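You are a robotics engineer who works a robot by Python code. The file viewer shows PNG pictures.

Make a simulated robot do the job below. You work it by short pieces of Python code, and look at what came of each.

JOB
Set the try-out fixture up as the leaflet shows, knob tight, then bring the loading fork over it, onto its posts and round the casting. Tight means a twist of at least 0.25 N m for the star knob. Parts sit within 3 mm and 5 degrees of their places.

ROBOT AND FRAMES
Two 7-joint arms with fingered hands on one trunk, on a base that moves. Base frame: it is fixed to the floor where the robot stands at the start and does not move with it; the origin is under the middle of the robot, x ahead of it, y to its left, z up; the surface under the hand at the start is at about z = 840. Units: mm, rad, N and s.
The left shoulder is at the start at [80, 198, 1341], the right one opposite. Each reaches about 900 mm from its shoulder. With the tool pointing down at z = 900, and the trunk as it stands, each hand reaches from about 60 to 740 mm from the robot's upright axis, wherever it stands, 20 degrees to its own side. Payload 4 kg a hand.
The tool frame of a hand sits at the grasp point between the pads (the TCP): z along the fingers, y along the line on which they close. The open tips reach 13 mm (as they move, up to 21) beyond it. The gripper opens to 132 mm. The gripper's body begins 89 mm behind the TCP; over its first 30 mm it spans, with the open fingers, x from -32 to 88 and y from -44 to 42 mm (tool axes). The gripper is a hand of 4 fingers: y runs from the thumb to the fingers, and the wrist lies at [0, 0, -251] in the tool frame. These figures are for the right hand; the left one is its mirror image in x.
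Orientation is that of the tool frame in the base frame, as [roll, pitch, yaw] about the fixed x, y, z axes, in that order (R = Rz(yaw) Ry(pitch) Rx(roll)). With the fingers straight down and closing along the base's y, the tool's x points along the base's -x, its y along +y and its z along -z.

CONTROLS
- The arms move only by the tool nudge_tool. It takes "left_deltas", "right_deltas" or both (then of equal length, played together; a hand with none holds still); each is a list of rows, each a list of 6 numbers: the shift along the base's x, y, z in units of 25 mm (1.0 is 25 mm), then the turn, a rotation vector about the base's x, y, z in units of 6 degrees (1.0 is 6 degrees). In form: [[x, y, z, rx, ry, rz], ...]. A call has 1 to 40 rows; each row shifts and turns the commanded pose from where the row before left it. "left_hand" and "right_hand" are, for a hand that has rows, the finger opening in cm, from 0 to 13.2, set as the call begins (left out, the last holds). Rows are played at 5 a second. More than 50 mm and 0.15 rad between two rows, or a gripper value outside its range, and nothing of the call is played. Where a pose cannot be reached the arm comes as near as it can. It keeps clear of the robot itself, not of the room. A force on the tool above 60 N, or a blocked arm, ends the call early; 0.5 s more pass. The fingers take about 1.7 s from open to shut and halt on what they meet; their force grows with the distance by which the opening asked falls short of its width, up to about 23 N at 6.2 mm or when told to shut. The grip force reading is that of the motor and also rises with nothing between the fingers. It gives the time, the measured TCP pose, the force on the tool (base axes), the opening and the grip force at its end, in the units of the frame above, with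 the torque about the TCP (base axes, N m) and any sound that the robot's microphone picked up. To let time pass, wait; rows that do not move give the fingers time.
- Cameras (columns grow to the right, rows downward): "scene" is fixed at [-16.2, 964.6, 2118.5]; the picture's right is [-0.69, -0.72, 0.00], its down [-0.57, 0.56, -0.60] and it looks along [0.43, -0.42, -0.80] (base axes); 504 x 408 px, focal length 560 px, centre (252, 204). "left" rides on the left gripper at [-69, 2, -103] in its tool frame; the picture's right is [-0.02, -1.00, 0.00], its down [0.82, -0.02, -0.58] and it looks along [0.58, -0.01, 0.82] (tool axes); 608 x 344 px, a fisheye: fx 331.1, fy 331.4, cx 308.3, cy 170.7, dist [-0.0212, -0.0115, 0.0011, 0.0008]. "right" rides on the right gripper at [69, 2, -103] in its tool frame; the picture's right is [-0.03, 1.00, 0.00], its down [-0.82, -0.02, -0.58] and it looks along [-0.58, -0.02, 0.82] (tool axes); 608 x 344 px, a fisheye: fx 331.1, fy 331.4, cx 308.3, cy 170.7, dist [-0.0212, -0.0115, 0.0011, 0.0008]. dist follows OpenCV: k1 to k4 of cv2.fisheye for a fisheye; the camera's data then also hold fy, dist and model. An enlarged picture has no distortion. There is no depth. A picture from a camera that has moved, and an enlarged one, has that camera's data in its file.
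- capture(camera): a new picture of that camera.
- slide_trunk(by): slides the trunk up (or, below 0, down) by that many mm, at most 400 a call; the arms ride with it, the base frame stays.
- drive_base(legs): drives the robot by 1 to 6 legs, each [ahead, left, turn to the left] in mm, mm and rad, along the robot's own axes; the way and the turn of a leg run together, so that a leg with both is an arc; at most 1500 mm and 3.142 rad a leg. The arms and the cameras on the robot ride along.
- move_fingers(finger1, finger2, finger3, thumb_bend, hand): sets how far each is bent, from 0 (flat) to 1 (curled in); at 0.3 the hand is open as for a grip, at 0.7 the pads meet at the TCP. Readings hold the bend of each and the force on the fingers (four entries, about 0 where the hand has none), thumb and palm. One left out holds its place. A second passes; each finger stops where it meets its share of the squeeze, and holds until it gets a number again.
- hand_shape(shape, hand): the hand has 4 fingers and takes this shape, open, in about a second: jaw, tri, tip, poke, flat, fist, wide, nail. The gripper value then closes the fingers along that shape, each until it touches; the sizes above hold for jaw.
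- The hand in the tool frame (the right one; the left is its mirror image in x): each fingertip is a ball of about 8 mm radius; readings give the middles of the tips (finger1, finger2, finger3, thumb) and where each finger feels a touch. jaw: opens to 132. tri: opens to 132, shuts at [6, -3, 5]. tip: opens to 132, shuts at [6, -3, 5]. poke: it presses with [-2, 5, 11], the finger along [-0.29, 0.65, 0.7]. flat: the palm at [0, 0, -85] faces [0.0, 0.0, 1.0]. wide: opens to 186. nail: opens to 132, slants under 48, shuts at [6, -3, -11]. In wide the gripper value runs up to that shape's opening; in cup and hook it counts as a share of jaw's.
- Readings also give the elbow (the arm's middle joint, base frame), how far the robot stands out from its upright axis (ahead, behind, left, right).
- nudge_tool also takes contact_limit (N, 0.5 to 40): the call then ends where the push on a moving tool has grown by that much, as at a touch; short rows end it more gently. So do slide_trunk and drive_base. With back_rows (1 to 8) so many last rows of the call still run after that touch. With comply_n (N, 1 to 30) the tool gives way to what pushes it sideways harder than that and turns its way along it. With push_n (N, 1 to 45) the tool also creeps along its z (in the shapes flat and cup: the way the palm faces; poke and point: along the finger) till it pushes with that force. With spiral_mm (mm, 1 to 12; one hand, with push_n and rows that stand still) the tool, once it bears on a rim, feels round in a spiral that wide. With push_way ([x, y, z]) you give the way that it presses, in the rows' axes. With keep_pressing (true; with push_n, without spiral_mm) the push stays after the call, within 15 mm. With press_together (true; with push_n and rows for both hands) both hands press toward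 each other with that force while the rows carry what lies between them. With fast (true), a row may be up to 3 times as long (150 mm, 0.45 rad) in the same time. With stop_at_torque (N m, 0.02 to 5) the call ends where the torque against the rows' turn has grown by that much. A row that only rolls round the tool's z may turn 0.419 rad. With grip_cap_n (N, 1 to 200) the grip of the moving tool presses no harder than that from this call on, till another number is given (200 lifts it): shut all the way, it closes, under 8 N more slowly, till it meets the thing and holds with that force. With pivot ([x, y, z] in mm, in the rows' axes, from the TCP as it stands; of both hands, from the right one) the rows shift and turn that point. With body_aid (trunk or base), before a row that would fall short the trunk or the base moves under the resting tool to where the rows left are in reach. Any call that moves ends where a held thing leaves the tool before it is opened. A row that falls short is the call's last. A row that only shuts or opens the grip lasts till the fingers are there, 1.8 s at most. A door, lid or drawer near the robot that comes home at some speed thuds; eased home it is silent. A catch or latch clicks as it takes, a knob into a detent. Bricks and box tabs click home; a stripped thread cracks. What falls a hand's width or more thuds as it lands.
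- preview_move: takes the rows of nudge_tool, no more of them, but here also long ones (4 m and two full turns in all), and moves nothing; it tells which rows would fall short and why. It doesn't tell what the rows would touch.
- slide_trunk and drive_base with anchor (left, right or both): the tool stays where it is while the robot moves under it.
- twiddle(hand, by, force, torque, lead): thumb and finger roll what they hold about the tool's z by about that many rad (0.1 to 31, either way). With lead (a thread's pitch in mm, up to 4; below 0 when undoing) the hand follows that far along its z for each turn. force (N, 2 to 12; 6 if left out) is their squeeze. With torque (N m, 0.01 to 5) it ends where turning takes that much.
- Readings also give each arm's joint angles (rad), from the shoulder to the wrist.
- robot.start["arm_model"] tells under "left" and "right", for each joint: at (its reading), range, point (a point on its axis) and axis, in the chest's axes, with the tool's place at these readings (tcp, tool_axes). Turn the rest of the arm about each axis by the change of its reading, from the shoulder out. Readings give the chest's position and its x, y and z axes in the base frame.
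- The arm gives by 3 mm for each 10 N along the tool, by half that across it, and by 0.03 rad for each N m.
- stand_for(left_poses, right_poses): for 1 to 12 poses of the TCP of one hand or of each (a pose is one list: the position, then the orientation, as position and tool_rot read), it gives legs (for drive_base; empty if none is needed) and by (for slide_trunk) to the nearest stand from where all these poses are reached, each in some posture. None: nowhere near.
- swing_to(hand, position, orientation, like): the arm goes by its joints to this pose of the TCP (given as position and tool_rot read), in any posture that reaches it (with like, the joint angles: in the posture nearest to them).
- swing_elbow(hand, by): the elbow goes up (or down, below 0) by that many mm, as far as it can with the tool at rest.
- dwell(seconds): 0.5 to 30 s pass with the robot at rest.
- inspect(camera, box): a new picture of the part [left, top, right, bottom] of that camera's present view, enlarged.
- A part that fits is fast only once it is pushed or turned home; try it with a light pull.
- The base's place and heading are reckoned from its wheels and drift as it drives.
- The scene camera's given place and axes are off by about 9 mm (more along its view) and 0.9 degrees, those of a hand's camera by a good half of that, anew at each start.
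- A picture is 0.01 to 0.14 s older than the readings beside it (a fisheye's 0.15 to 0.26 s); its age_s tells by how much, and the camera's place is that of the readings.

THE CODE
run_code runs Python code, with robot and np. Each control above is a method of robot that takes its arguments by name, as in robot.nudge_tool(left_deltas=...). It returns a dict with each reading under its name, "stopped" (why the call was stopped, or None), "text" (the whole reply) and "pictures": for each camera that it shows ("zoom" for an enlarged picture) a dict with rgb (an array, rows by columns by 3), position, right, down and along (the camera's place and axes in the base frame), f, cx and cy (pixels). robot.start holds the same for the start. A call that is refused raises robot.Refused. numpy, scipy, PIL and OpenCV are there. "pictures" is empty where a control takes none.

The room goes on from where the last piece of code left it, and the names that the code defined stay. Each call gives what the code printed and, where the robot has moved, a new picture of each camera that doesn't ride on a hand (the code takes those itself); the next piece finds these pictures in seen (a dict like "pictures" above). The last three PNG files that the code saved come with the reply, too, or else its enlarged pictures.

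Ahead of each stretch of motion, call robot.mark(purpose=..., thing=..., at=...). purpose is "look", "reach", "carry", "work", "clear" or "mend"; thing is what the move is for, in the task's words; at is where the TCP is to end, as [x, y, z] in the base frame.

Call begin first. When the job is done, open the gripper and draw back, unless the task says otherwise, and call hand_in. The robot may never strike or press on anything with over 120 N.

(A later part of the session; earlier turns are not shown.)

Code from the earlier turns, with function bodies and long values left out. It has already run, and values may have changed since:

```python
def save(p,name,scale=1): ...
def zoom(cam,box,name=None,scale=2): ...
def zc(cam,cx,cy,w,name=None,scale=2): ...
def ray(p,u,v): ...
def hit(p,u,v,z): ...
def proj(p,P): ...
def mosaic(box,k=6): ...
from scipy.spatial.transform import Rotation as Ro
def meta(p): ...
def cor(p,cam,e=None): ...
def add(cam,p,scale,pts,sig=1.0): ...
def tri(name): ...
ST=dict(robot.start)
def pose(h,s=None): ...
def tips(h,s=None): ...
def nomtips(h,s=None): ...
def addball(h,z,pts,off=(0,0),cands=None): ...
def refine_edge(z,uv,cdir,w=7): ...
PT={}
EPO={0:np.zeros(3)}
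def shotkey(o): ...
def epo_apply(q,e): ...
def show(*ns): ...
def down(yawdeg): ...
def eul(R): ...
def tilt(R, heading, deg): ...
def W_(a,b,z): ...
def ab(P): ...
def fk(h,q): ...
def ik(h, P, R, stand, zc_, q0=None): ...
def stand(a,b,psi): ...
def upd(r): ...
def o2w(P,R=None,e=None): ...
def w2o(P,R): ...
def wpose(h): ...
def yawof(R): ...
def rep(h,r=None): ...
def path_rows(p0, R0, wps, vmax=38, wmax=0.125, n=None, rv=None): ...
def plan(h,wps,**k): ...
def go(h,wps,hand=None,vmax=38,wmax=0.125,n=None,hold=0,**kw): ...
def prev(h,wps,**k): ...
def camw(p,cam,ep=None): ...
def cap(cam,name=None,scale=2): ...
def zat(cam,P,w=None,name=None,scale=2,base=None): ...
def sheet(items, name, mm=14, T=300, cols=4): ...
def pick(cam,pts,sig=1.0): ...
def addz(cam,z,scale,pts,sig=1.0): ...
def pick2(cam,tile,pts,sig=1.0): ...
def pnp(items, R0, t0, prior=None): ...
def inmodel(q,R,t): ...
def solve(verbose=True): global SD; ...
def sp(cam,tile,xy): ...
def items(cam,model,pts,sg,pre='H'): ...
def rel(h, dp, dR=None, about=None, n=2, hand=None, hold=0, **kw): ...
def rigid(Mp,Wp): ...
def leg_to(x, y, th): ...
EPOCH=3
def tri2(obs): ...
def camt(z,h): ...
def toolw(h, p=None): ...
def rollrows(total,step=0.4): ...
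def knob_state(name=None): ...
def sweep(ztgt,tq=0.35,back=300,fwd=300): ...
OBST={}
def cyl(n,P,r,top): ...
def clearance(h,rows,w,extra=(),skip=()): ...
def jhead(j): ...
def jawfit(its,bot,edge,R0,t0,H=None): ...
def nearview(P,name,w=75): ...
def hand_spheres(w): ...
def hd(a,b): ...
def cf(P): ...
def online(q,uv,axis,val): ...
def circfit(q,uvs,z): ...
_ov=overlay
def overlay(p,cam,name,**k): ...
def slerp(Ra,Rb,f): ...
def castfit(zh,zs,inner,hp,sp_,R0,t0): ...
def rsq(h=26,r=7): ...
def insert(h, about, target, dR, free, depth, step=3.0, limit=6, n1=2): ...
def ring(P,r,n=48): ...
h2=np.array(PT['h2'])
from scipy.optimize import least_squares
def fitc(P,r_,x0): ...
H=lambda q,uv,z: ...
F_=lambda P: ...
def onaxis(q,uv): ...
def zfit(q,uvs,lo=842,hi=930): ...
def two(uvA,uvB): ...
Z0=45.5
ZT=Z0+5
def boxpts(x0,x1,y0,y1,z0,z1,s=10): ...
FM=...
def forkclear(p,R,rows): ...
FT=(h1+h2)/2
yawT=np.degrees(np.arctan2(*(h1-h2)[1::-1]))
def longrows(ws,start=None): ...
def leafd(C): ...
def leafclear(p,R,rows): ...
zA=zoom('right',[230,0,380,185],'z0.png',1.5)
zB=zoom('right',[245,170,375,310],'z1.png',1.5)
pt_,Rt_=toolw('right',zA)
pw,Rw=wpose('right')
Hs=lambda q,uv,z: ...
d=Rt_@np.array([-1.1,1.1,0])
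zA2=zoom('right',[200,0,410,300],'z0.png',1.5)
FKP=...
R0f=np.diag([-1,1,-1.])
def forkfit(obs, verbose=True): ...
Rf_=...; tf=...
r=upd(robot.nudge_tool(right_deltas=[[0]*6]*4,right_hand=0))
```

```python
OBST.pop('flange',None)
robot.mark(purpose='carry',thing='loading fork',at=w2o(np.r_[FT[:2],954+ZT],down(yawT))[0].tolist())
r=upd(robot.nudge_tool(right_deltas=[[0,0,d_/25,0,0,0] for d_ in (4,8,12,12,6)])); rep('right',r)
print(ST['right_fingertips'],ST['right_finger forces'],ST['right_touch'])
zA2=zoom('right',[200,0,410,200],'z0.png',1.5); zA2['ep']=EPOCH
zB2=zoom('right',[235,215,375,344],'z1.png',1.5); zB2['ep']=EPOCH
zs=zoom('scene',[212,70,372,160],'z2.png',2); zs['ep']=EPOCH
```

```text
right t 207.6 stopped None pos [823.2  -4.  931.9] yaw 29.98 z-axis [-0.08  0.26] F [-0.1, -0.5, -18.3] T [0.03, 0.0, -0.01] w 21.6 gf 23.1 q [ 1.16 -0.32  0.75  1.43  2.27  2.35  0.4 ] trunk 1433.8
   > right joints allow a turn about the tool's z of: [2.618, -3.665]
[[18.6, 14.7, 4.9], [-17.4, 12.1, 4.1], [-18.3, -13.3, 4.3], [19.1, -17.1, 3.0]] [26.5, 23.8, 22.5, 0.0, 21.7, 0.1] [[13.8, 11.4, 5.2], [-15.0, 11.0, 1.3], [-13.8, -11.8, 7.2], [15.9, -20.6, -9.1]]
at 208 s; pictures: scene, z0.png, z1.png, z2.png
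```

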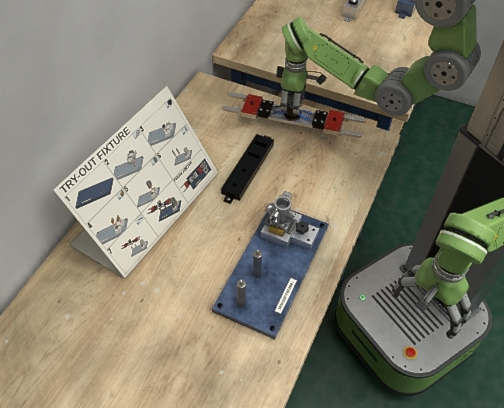

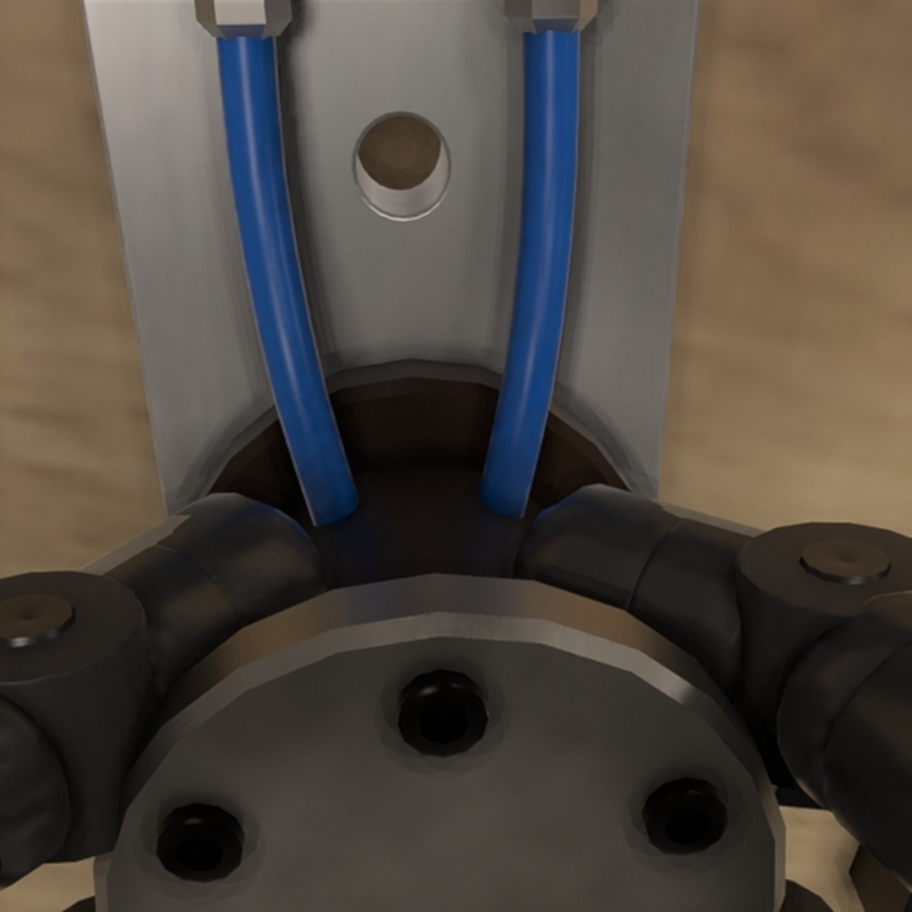

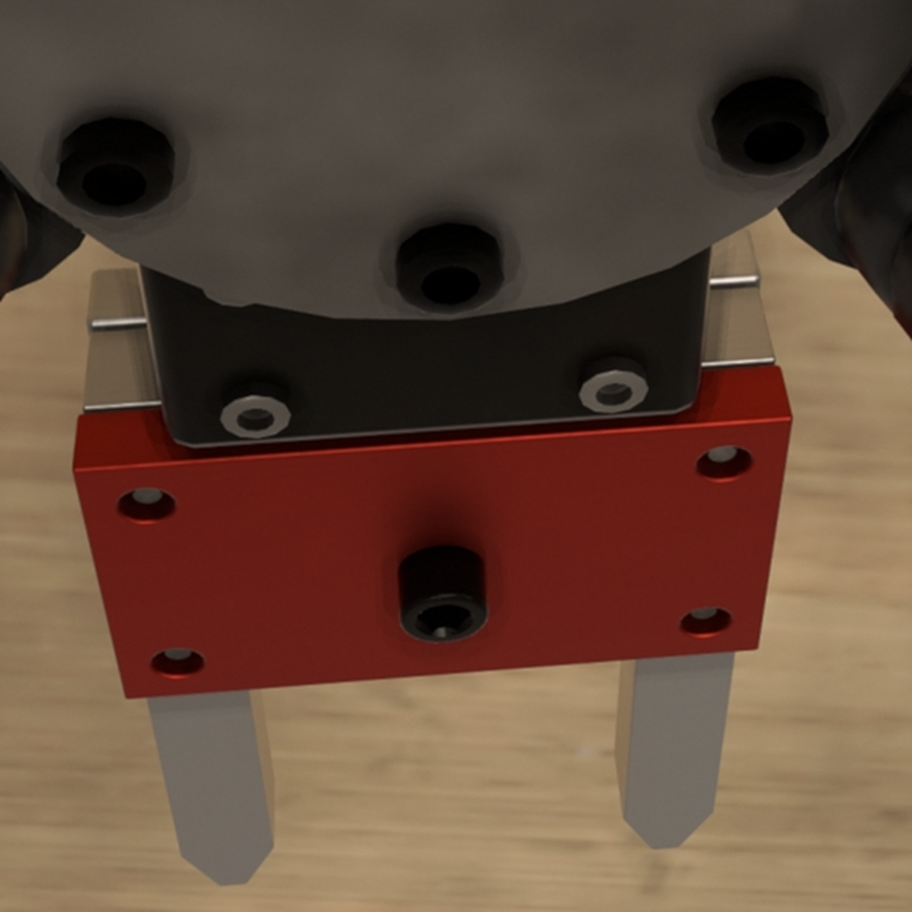

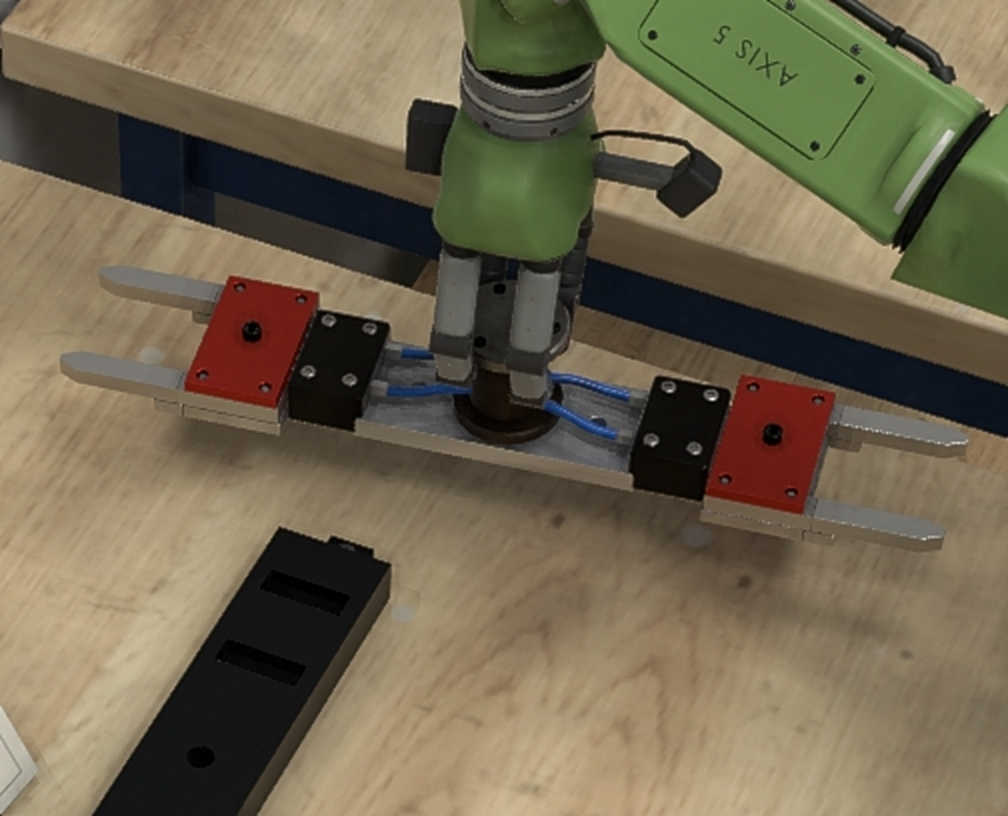

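```python
FKP.update(ta=(218.8,-30.8,17),tb=(218.8,30.8,17))
tf,Rf_=forkfit([(zA2,1.5,dict(hole=(402,166),s0=(442,713),s1=(684,815),s5=(200,842))),(zB2,1.5,dict(s2=(770,127),s3=(449,268),s4=(116,168),ra=(74,470),rb=(792,419),rc=(758,649),rd=(126,698),ba=(255,416),bb=(613,391),ta=(233,885),tb=(667,849)))])
def toolfor(Pf,yaw_):
    # tool pose that puts the fork's underside centre at Pf, level, heading yaw_
    R=Ro.from_euler('z',yaw_,degrees=True).as_matrix()@Rf_.T; return np.array(Pf)-R@tf,R
def sweep(p,R,rows):
    Rz=Ro.from_euler('z',EPO[EPOCH][2]).as_matrix(); loc=tf+FM@Rf_.T; out=[]
    for row in rows:
        p=p+Rz@np.array(row[:3])*25; R=Ro.from_rotvec(Rz@np.radians(np.array(row[3:])*6)).as_matrix()@R
        C=p+loc@R.T
        dd=[int(np.hypot(np.maximum(np.linalg.norm(C[:,:2]-c,axis=1)-r_,0),np.maximum(C[:,2]-top,0)).min()) for c,r_,top in (OBST['casting'],OBST['post2pin'])]
        out.append((int(leafd(C)),*dd,int(C[:,2].min())))
    return out
pw,Rw=wpose('right')
carry=[toolfor(W_(765,-285,928),58),toolfor(W_(765,-215,978),96),toolfor(W_(738,-75,1002),109),toolfor(W_(672,130,1004),yawT),toolfor(W_(638,262,1000),yawT),toolfor(np.r_[FT[:2],986],yawT)]
rows=plan('right',carry,vmax=32,wmax=0.09); print(len(rows),sweep(pw,Rw,rows))
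rr=robot.preview_move(right_deltas=rows+[[0,0,-34/25,0,0,0]]); print(rr['text'])
```

```text
fork in tool [ 2.17 -3.43 48.05] rot(deg, fork axes) [-3.43  1.16 -0.75] rms 0.49
32 [(198, 320, 514, 881), (182, 326, 519, 887), (161, 329, 510, 896), (139, 324, 498, 905), (118, 312, 485, 914), (100, 299, 468, 922), (86, 286, 448, 929), (76, 270, 426, 936), (73, 252, 402, 943), (74, 231, 379, 949), (64, 208, 355, 955), (61, 184, 331, 962), (70, 159, 306, 968), (89, 132, 280, 975), (114, 102, 246, 984), (133, 76, 211, 990), (150, 59, 178, 996), (164, 44, 147, 1000), (177, 35, 119, 1002), (188, 29, 92, 1002), (197, 26, 69, 1003), (206, 26, 54, 1003), (209, 26, 46, 1003), (216, 26, 36, 1003), (224, 26, 33, 1003), (232, 26, 32, 1003), (241, 26, 32, 1003), (250, 26, 32, 1003), (259, 25, 31, 1002), (268, 23, 29, 1000), (270, 15, 21, 992), (269, 9, 15, 986)]
every row is in reach
right fingertips at the last pose, as now bent (base frame): [[464.0, 476.0, 997.0], [452.0, 510.0, 999.0], [476.0, 521.0, 997.0], [494.0, 488.0, 997.0]]
at 208 s; pictures: scene
```

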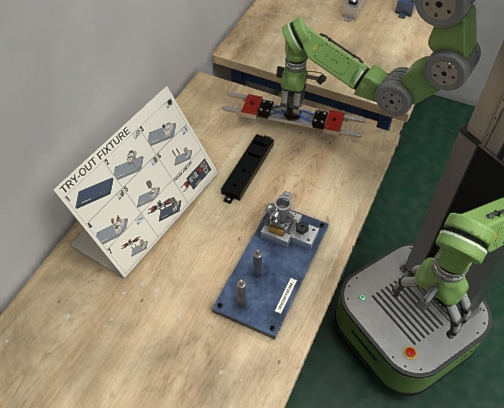

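```python
carry[-1]=toolfor(np.r_[FT[:2],988],yawT)
rr=prev('right',carry,vmax=32,wmax=0.09)
if 'every row' in rr['text']:
    go('right',carry,vmax=32,wmax=0.09)
    print(carry[-1][0],ST['right_fingertips'],ST['right_finger forces'])
    zA2=zoom('right',[200,0,410,200],'z0.png',1.5); zA2['ep']=EPOCH
    zB2=zoom('right',[235,215,375,344],'z1.png',1.5); zB2['ep']=EPOCH
    zs=zoom('scene',[160,180,340,350],'z2.png',2); zs['ep']=EPOCH
```

```text
32 rows: every row is in reach
right fingertips at the last pose, as now bent (base frame): [[464.0, 476.0, 1033.0], [453.0, 510.0, 1034.0], [476.0, 521.0, 1033.0], [494.0, 488.0, 1033.0]]
right t 214.5 stopped None pos [ 487.8  489.9 1037.3] yaw 111.25 z-axis [-3.47 -0.18] F [-0.4, -0.7, -18.2] T [-0.01, 0.04, 0.02] w 21.9 gf 23.0 q [-0.14  0.62  0.52  0.66  2.39  2.26  0.36] trunk 1430.9
   > right joints allow a turn about the tool's z of: [2.618, -3.491]
[ 490.27473089  491.05570861 1036.20687248] [[18.6, 14.7, 4.9], [-18.4, 11.4, 3.5], [-18.3, -13.3, 4.3], [19.1, -17.1, 3.0]] [28.5, 26.1, 25.4, 0.0, 24.5, 0.0]
at 214 s; pictures: scene, z0.png, z1.png, z2.png
```

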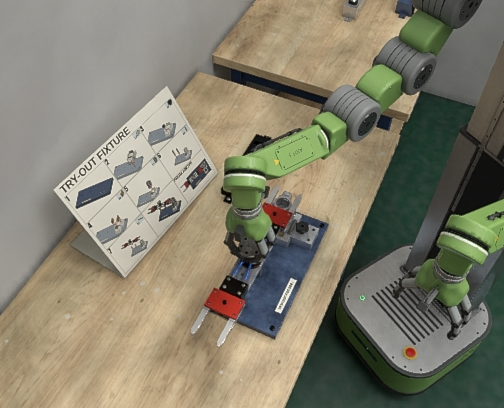

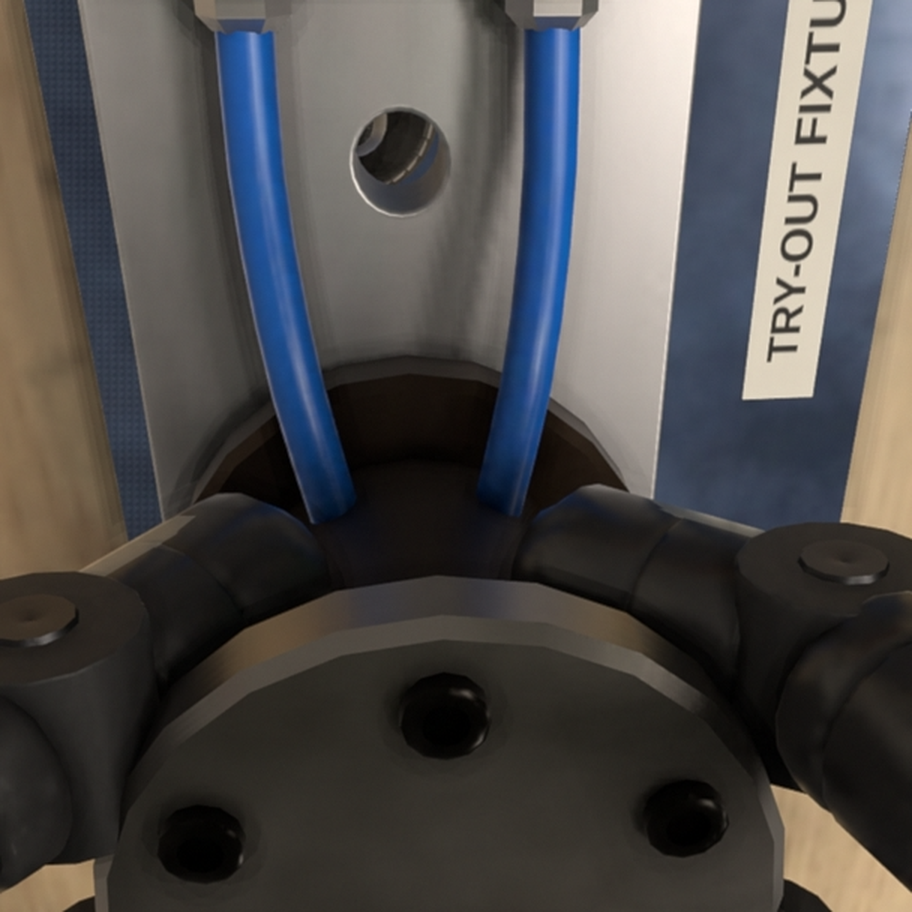

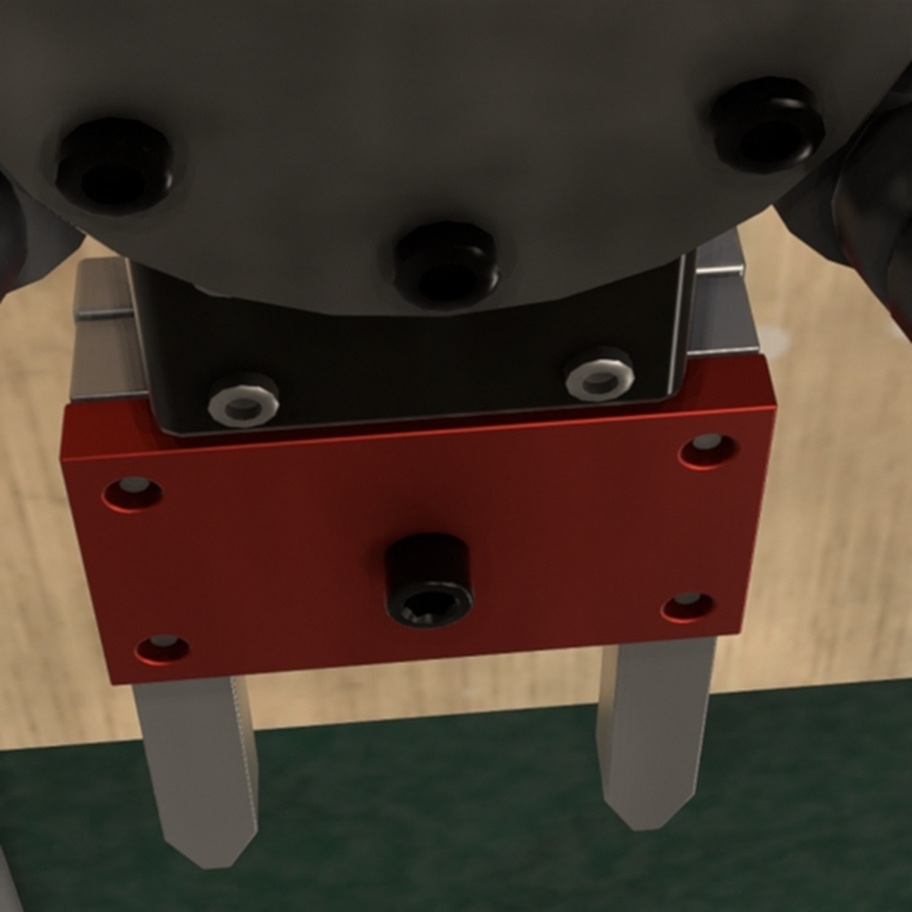

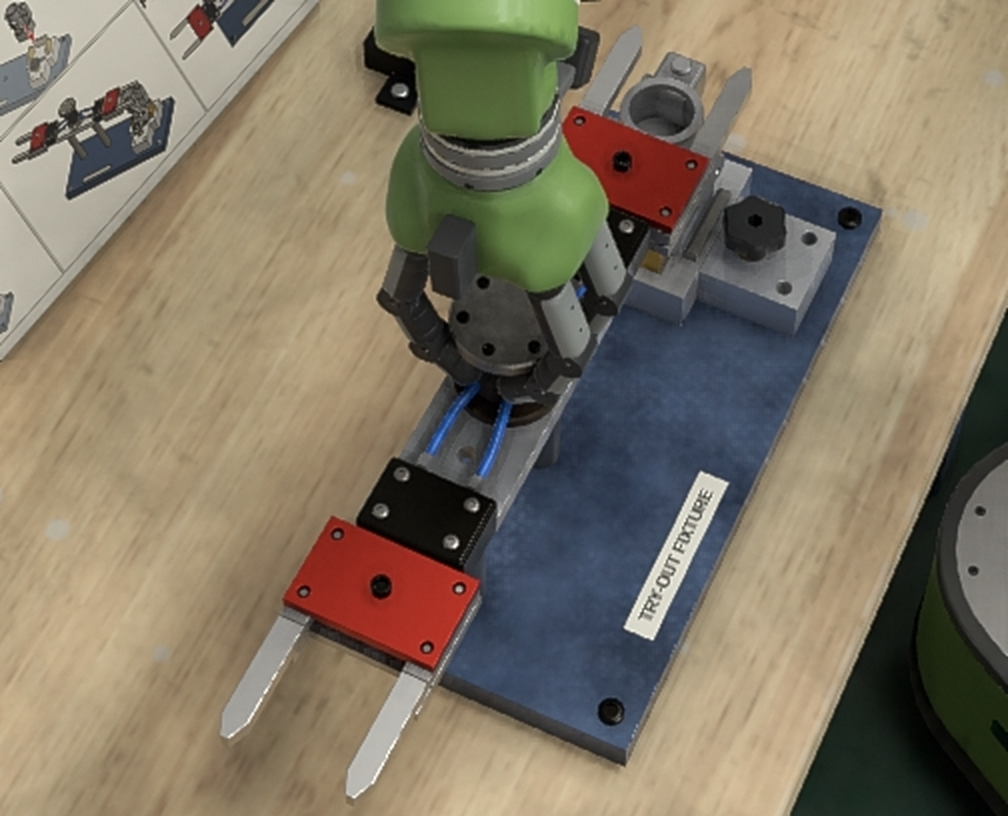

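```python
zS1=zoom('scene',[185,275,265,350],'z0.png',2); zS1['ep']=EPOCH
zS2=zoom('scene',[252,178,312,234],'z1.png',2); zS2['ep']=EPOCH
zH=zoom('right',[262,0,322,50],'z2.png',1.5); zH['ep']=EPOCH
```

```text
at 214 s; pictures: z0.png, z1.png, z2.png
```

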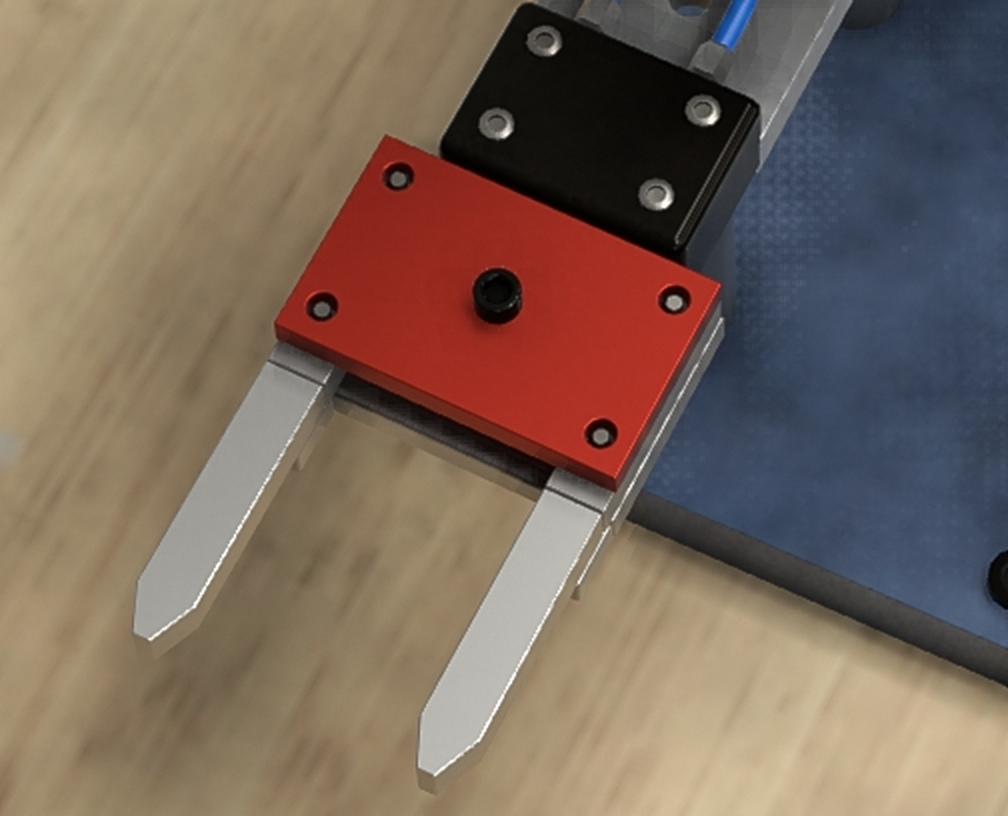

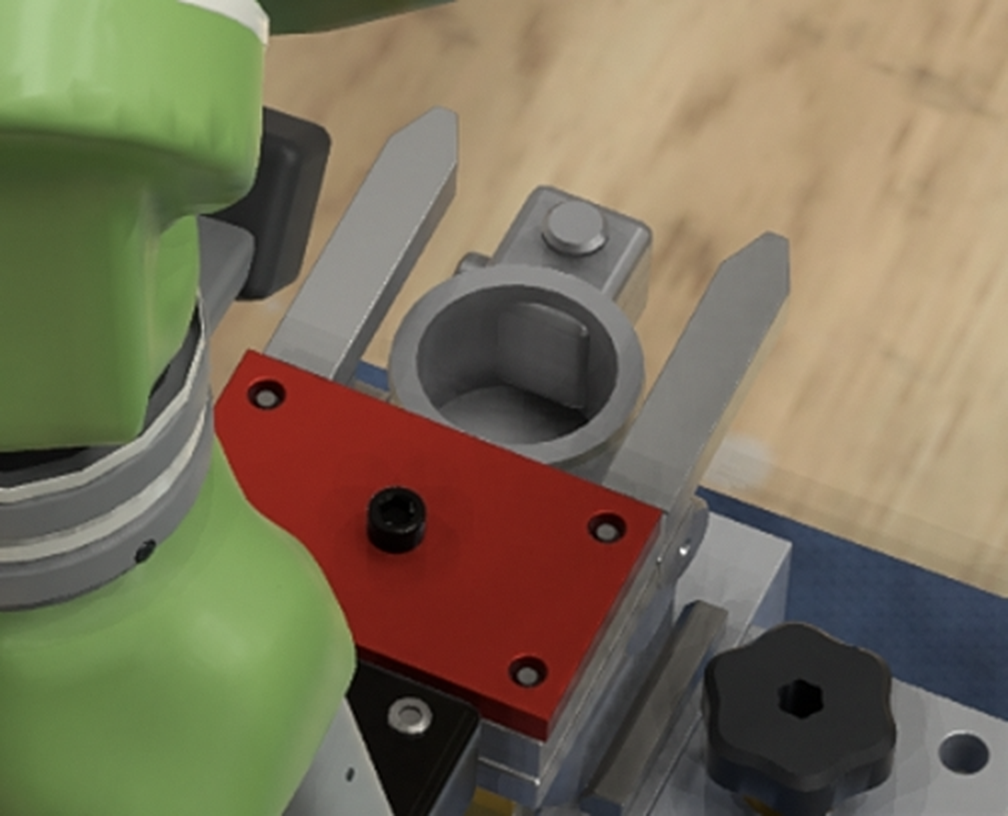

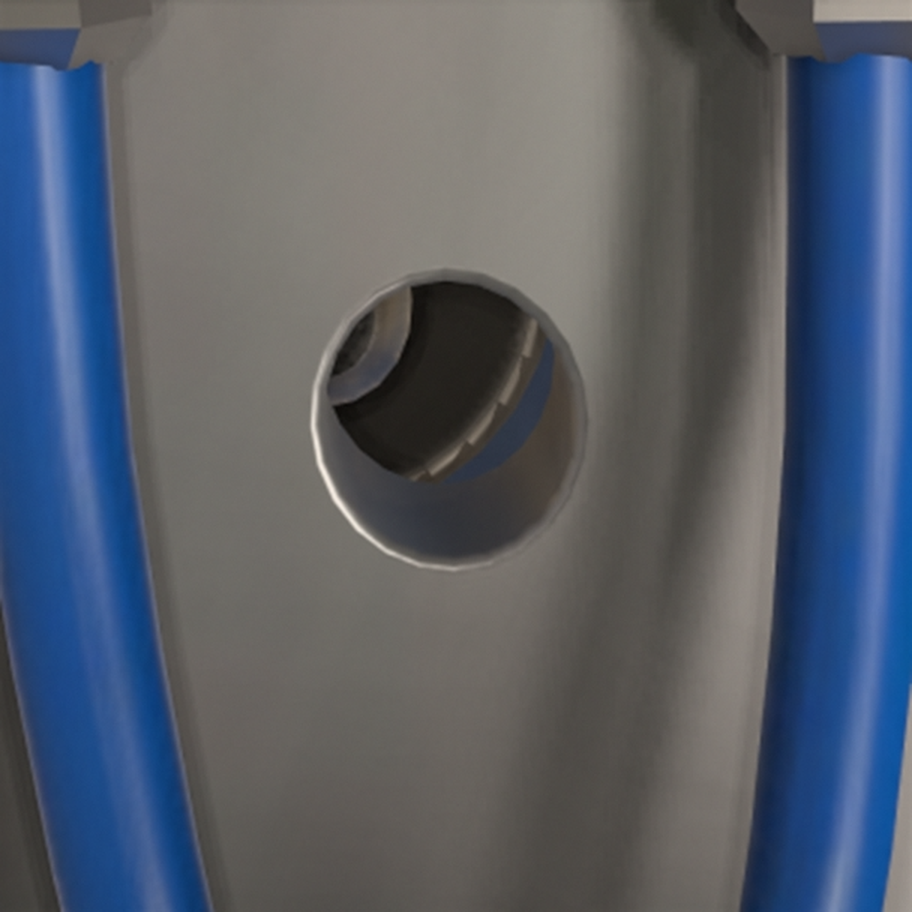

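```python
FKP.update(na=(-153,-37.8,23.7),nb=(-153,37.8,23.7),nc=(-107,37.8,23.7),nd=(-107,-37.8,23.7),tna=(-218.8,-30.8,17),tnb=(-218.8,30.8,17),nbb=(-92.4,17.6,30))
def joint(hobs,sobs,wobs,arcs=()):
    pt_,Rt_=toolw('right',hobs[0][0]); pw,Rw=wpose('right'); p0=0.5*(pt_+pw)
    Rn=Ro.from_euler('z',yawT,degrees=True).as_matrix()
    def unpack(x): return x[:3],Rn@Ro.from_rotvec(x[3:6]).as_matrix(),p0+x[6:9],Ro.from_rotvec(x[9:12]).as_matrix()@Rt_
    def hc(z,p,R):
        c=dict(camt(z,'right')); c['position']=p+R@c['position']
        for k in('right','down','along'): c[k]=R@c[k]
        return c
    def f(x):
        P,R,p,Rt=unpack(x); o=[x[6:9]/1.2,x[9:12]/0.003]
        for z,s,dd in hobs:
            c=hc(z,p,Rt)
            for n,uv in dd.items(): o.append((proj(c,P+R@np.array(FKP[n]))-np.array(uv)/s)*331/z['f']/0.5)
        for z,s,dd in wobs:
            c=hc(z,p,Rt)
            for X,uv in dd: o.append((proj(c,X)-np.array(uv)/s)*331/z['f']/0.4)
        for z,s,C,r_,uvs in arcs:
            c=hc(z,p,Rt); o.append(np.array([np.linalg.norm(hit(c,u/s,v/s,C[2])[:2]-C[:2])-r_ for u,v in uvs])/0.3)
        for z,s,dd in sobs:
            c=camw(z,'scene')
            for n,uv in dd.items(): o.append((proj(c,P+R@np.array(FKP[n]))-np.array(uv)/s)*560/z['f']/0.15)
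        return np.concatenate(o)
    s=least_squares(f,np.r_[FT[:2],p0[2]-48,0,0,0,np.zeros(6)]); P,R,p,Rt=unpack(s.x)
    sd=np.sqrt(np.diag(np.linalg.inv(s.jac.T@s.jac)))
    print('fork',P.round(2),'off (along,across)',(Rn.T@(P-FT))[:2].round(2),'rot deg',np.degrees(s.x[3:6]).round(2),'sd',sd[:3].round(2),np.degrees(sd[3:6]).round(2),'rms',np.sqrt((s.fun**2).mean()).round(2),'max',np.abs(s.fun).max().round(1))
    print('tool',p.round(1),'read',pw.round(1),'fork in tool',(Rt.T@(P-p)).round(2))
    return P,R,p,Rt,hc
hobs=[(zA2,1.5,dict(hole=(400,161),s0=(444,715),s1=(686,818),s5=(201,844))),(zB2,1.5,dict(s2=(767,126),s3=(446,266),s4=(114,167),ra=(61,459),rb=(776,406),rc=(740,633),rd=(111,685),ba=(243,406),bb=(600,380),ta=(217,868),tb=(644,830)))]
sobs=[(zS1,2,dict(ra=(386,135),rb=(720,286),rc=(616,477),rd=(275,324),ta=(141,636),tb=(425,773),ba=(497,123),bb=(656,194))),(zS2,2,dict(na=(247,349),nb=(663,511),nc=(546,722),tna=(447,110),tnb=(778,235),nbb=(410,715)))]
wobs=[(zA2,1.5,[(PT['l1'],(744,400)),(PT['l2'],(813,397))])]
arcs=[(zH,1.5,np.r_[h2[:2],969.6],2.2,[(375,315),(365,350),(340,371)]),(zH,1.5,np.r_[h2[:2],953],11,[(548,345),(520,405),(480,455),(440,480)])]
forkfit(hobs)
J=joint(hobs,sobs,[]); J=joint(hobs,[],wobs,arcs); J=joint(hobs,sobs,wobs,arcs)
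```

```text
fork in tool [ 2.87 -4.08 48.  ] rot(deg, fork axes) [-3.99  1.8  -1.27] rms 0.48
fork [487.68 488.8  987.85] off (along,across) [-0.01  3.8 ] rot deg [-0.75  1.2  -0.84] sd [0.39 0.37 0.83] [0.17 0.09 0.04] rms 2.41 max 10.8
tool [ 485.6  490.5 1036. ] read [ 487.8  489.9 1037.3] fork in tool [ 2.9  -4.09 47.98]
fork [488.32 487.14 988.58] off (along,across) [-1.8   3.79] rot deg [-0.69  0.88 -0.81] sd [0.23 0.32 0.93] [0.18 0.15 0.15] rms 0.82 max 3.3
tool [ 486.3  488.6 1036.8] read [ 487.8  489.9 1037.3] fork in tool [ 2.87 -4.08 48.  ]
fork [488.2  488.18 986.53] off (along,across) [-0.78  3.53] rot deg [-0.5   1.27 -0.87] sd [0.12 0.12 0.27] [0.14 0.06 0.04] rms 2.27 max 11.1
tool [ 486.3  489.9 1034.8] read [ 487.8  489.9 1037.3] fork in tool [ 2.75 -4.12 48.13]
at 214 s; pictures: none, as the robot has not moved
```

```python
P,R,p,Rt,hc=J
for z,s,dd in sobs:
    c=camw(z,'scene')
    for n,uv in dd.items():
        X=P+R@np.array(FKP[n]); Y=hit(c,uv[0]/s,uv[1]/s,X[2]); print(n,((proj(c,X)-np.array(uv)/s)*560/z['f']).round(2),(R.T@(Y-P)).round(1))
for z,s,dd in hobs:
    c=hc(z,p,Rt)
    for n,uv in dd.items():
        X=P+R@np.array(FKP[n]); Y=hit(c,uv[0]/s,uv[1]/s,X[2]); print('h',n,((proj(c,X)-np.array(uv)/s)*331/z['f']).round(2),(R.T@(Y-P)).round(1))
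```

```text
ra [-0.22  0.54] [105.6 -38.   23.7]
rb [-0.13  0.37] [106.1  37.7  23.7]
rc [-0.25  0.6 ] [151.5  37.7  23.7]
rd [-0.15  0.39] [152.  -38.   23.7]
ta [0.13 0.24] [218.4 -31.3  17. ]
tb [-0.08 -0.05] [218.8  31.   17. ]
ba [ 0.68 -1.45] [ 96.3 -17.3  30.1]
bb [ 0.39 -1.66] [96.4 18.7 30.1]
na [0.13 0.13] [-153.2  -38.3   23.7]
nb [-0.02  0.07] [-153.2   37.8   23.7]
nc [ 0.21 -0.08] [-106.6   37.5   23.7]
tna [0.09 0.07] [-218.9  -31.1   17. ]
tnb [-0.03  0.04] [-219.    30.8   17. ]
nbb [-0.73  0.44] [-94.3  18.6  30. ]
h hole [0.07 0.49] [-45.2  -0.   11.8]
h s0 [0.23 0.18] [-21.1  -0.1  69.4]
h s1 [-0.17 -0.07] [-10.5  18.3  69.4]
h s5 [0.07 0.03] [-10.5 -18.2  69.4]
h s2 [-0.08 -0.37] [10.7 18.2 69.4]
h s3 [-0.01 -0.21] [21.1  0.  69.4]
h s4 [ 0.03 -0.13] [ 10.6 -18.2  69.4]
h ra [-0.27 -0.02] [107.  -37.6  23.7]
h rb [-0.04 -0.17] [107.2  37.8  23.7]
h rc [-0.08 -0.66] [153.9  37.9  23.7]
h rd [-0.06 -0.6 ] [153.8 -37.8  23.7]
h ba [0.08 1.53] [ 91.  -17.5  30. ]
h bb [0.29 1.44] [91.1 17.4 30. ]
h ta [-0.02 -0.79] [220.2 -30.9  17. ]
h tb [ 0.11 -0.89] [220.3  30.8  17. ]
at 214 s; pictures: none, as the robot has not moved
```

```python
FKP.update(ba=(95,-17.9,27),bb=(95,17.9,27),nbb=(-95,17.9,27))
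forkfit([(zA,1.5,dict(hole=(436,83),s0=(441.5,471),s1=(636,571),s2=(628,758),s3=(457.5,845),s4=(280.5,768),s5=(257,583))),(zB,1.5,dict(ra=(141,363),rb=(753,345),rc=(733,587),rd=(179,603),bb=(595,300),ba=(292,308),ta=(272,833),tb=(661,823)))])
tf,Rf_=forkfit(hobs)
J=joint(hobs,sobs,[]); J=joint(hobs,[],wobs,arcs); J=joint(hobs,sobs,wobs,arcs)
P,R,p,Rt,hc=J
for z,s,dd in sobs:
    c=camw(z,'scene')
    for n,uv in dd.items():
        X=P+R@np.array(FKP[n]); Y=hit(c,uv[0]/s,uv[1]/s,X[2]); print(n,((proj(c,X)-np.array(uv)/s)*560/z['f']).round(2),(R.T@(Y-P)).round(1))
_ov(hc(zH,p,Rt),'right','z2.png',corr=False,scale=1.5,lines=[ring(np.r_[h2[:2],969.6],2.2),ring(np.r_[h2[:2],965],4),ring(np.r_[h2[:2],953],11),P+ring((-45,0,11.8),4.75)@R.T,P+ring((-45,0,0),4.4)@R.T]);
```

```text
fork in tool [ -1.37   1.37 103.05] rot(deg, fork axes) [ 0.18 -0.06  0.33] rms 0.12
fork in tool [ 2.84 -4.07 47.91] rot(deg, fork axes) [-3.98  1.74 -1.26] rms 0.16
fork [487.5  488.91 988.99] off (along,across) [0.15 3.93] rot deg [-0.74  0.88 -0.76] sd [0.39 0.37 0.84] [0.17 0.09 0.04] rms 0.78 max 2.2
tool [ 485.5  490.4 1037.1] read [ 487.8  489.9 1037.3] fork in tool [ 2.85 -4.08 47.9 ]
fork [488.3  487.16 988.68] off (along,across) [-1.77  3.8 ] rot deg [-0.68  0.82 -0.8 ] sd [0.23 0.32 0.93] [0.18 0.15 0.15] rms 0.39 max 1.2
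tool [ 486.3  488.6 1036.8] read [ 487.8  489.9 1037.3] fork in tool [ 2.84 -4.07 47.91]
fork [488.27 488.05 987.13] off (along,across) [-0.93  3.52] rot deg [-0.55  1.03 -0.8 ] sd [0.12 0.12 0.27] [0.14 0.06 0.04] rms 0.83 max 2.6
tool [ 486.4  489.5 1035.4] read [ 487.8  489.9 1037.3] fork in tool [ 2.69 -4.13 48.05]
ra [-0.15  0.25] [106.3 -37.8  23.7]
rb [-0.03  0.07] [106.8  37.8  23.7]
rc [-0.14  0.27] [152.3  37.8  23.7]
rd [-0.08  0.07] [152.8 -37.7  23.7]
ta [ 0.21 -0.09] [219.2 -31.1  17. ]
tb [ 0.04 -0.39] [219.6  31.1  17. ]
ba [ 0.15 -0.2 ] [ 95.6 -18.   27. ]
bb [ 0.1 -0.3] [95.8 18.  27. ]
na [0.1  0.05] [-153.   -38.1   23.7]
nb [-0.04 -0.02] [-153.    37.9   23.7]
nc [ 0.22 -0.22] [-106.2   37.6   23.7]
tna [0.03 0.06] [-218.9  -30.9   17. ]
tnb [-0.09  0.02] [-218.9   31.    17. ]
nbb [-0.17  0.21] [-95.7  18.   27. ]
at 214 s; pictures: z2.png
```

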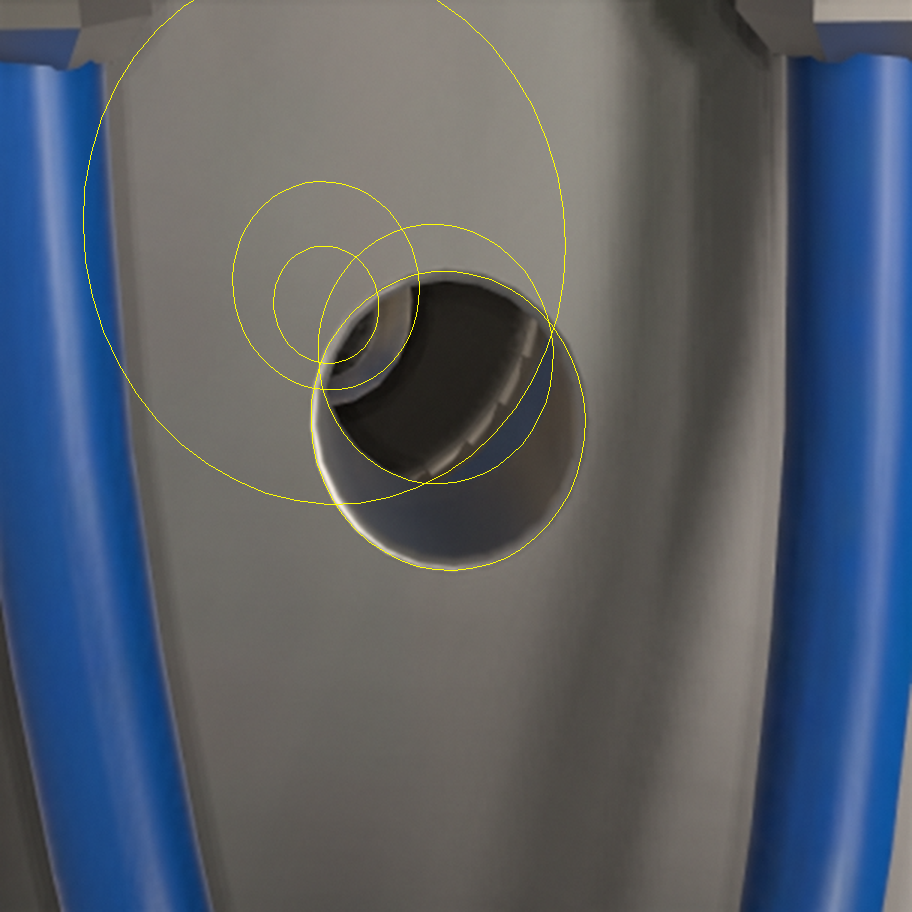

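```python
Rn=Ro.from_euler('z',yawT,degrees=True).as_matrix()
Rc_=Rn@Ro.from_rotvec(np.radians([-0.6,0.95,-0.79])).as_matrix(); Pc_=np.r_[(FT+Rn@np.array([-1.1,3.6,0]))[:2],987.5]
pw,Rw=wpose('right'); about=pw+(P-p)
r=rel('right',np.r_[FT[:2],974.5]-Pc_,dR=Rn@Rc_.T,about=about,n=3,hold=2)
def forkpics():
    global zA2,zB2,zS1,zS2,zH
    zA2=zoom('right',[200,0,410,200],'a.png',1.5); zA2['ep']=EPOCH
    zB2=zoom('right',[235,215,375,344],'b.png',1.5); zB2['ep']=EPOCH
    zS1=zoom('scene',[185,278,265,353],'z0.png',2); zS1['ep']=EPOCH
    zS2=zoom('scene',[252,180,312,236],'z1.png',2); zS2['ep']=EPOCH
    zH=zoom('right',[262,0,322,50],'z2.png',1.5); zH['ep']=EPOCH
forkpics()
```

```text
right t 216.2 stopped None pos [ 491.2  490.  1025.1] yaw 112.4 z-axis [-4.62  0.76] F [0.0, 0.5, -17.0] T [0.05, 0.07, 0.01] w 21.9 gf 23.3 q [-0.13  0.61  0.5   0.68  2.44  2.21  0.35] trunk 1430.9
   > right joints allow a turn about the tool's z of: [2.618, -3.491]
at 216 s; pictures: scene, z0.png, z1.png, z2.png
```

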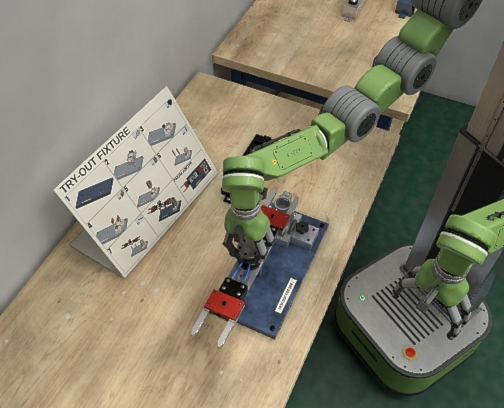

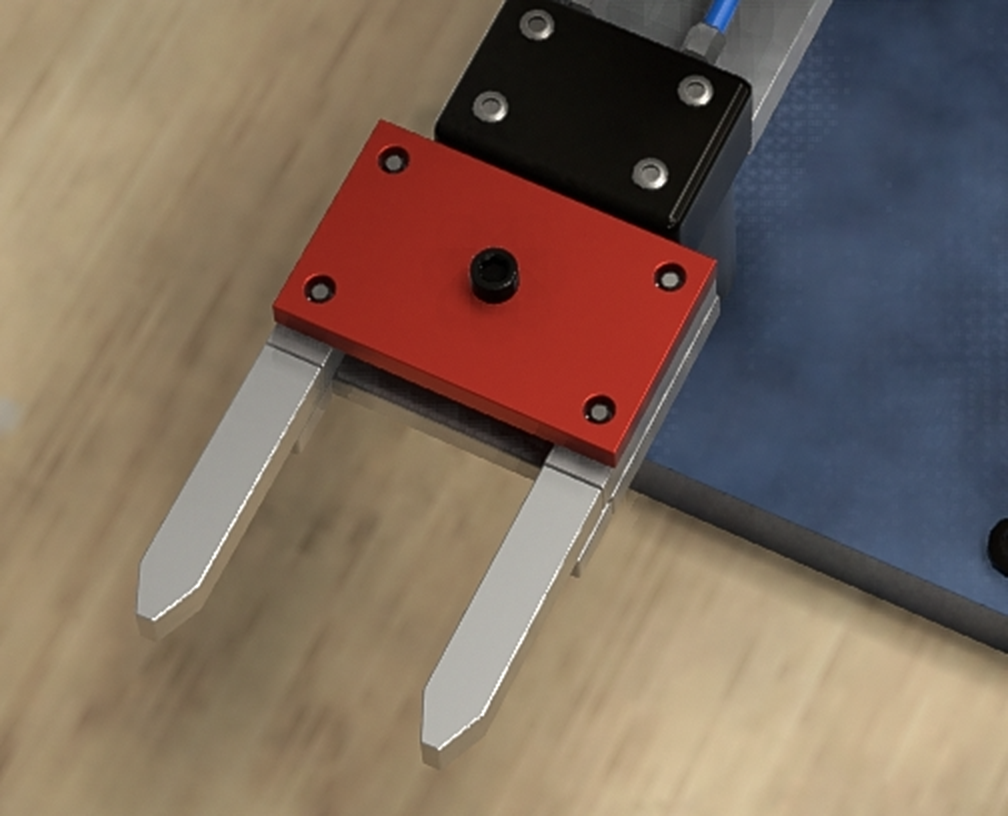

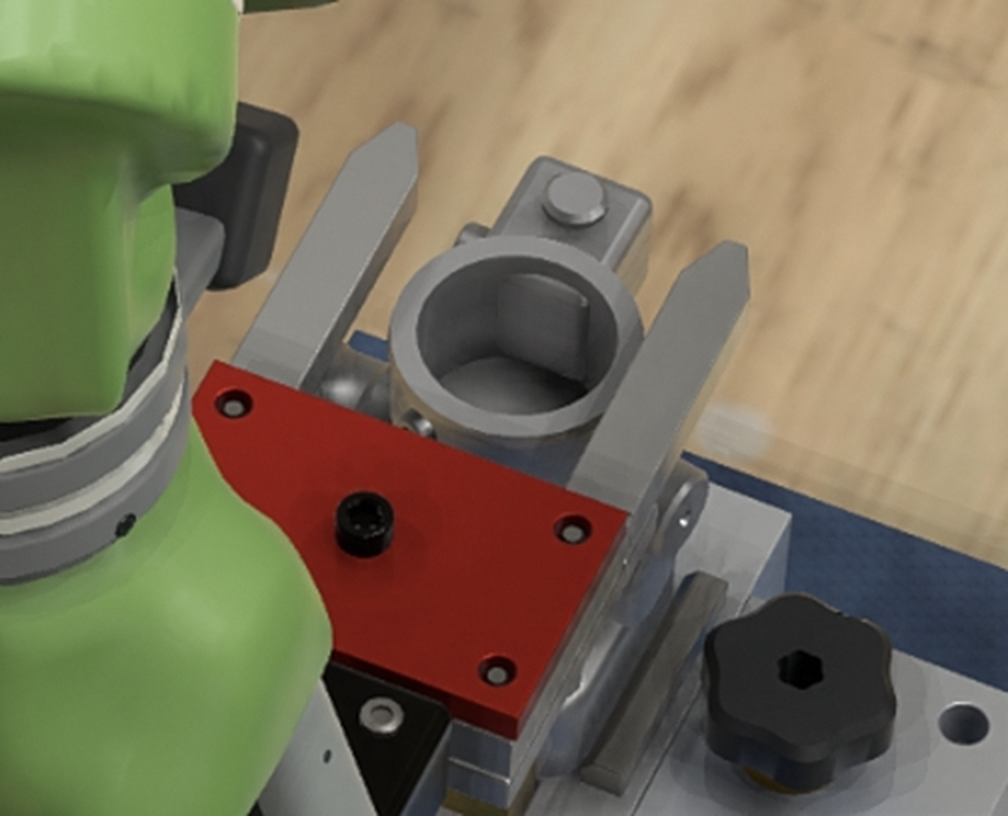

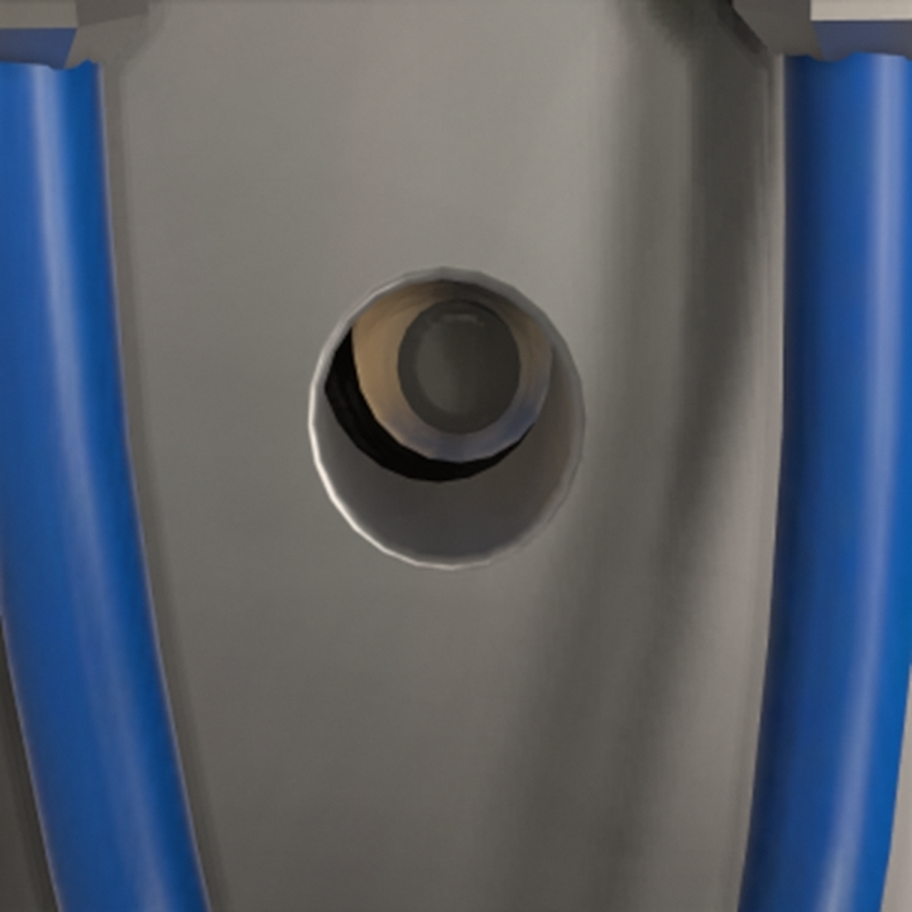

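View /tmp/a.png

```text
The path /tmp/a.png does not exist. Please provide a valid path.
```

```python
import os; print(os.getcwd())
save(zA2,'z0.png',1.5); save(zB2,'z1.png',1.5)
```

```text
/workdir/runs/start0
at 216 s; pictures: z0.png, z1.png
```

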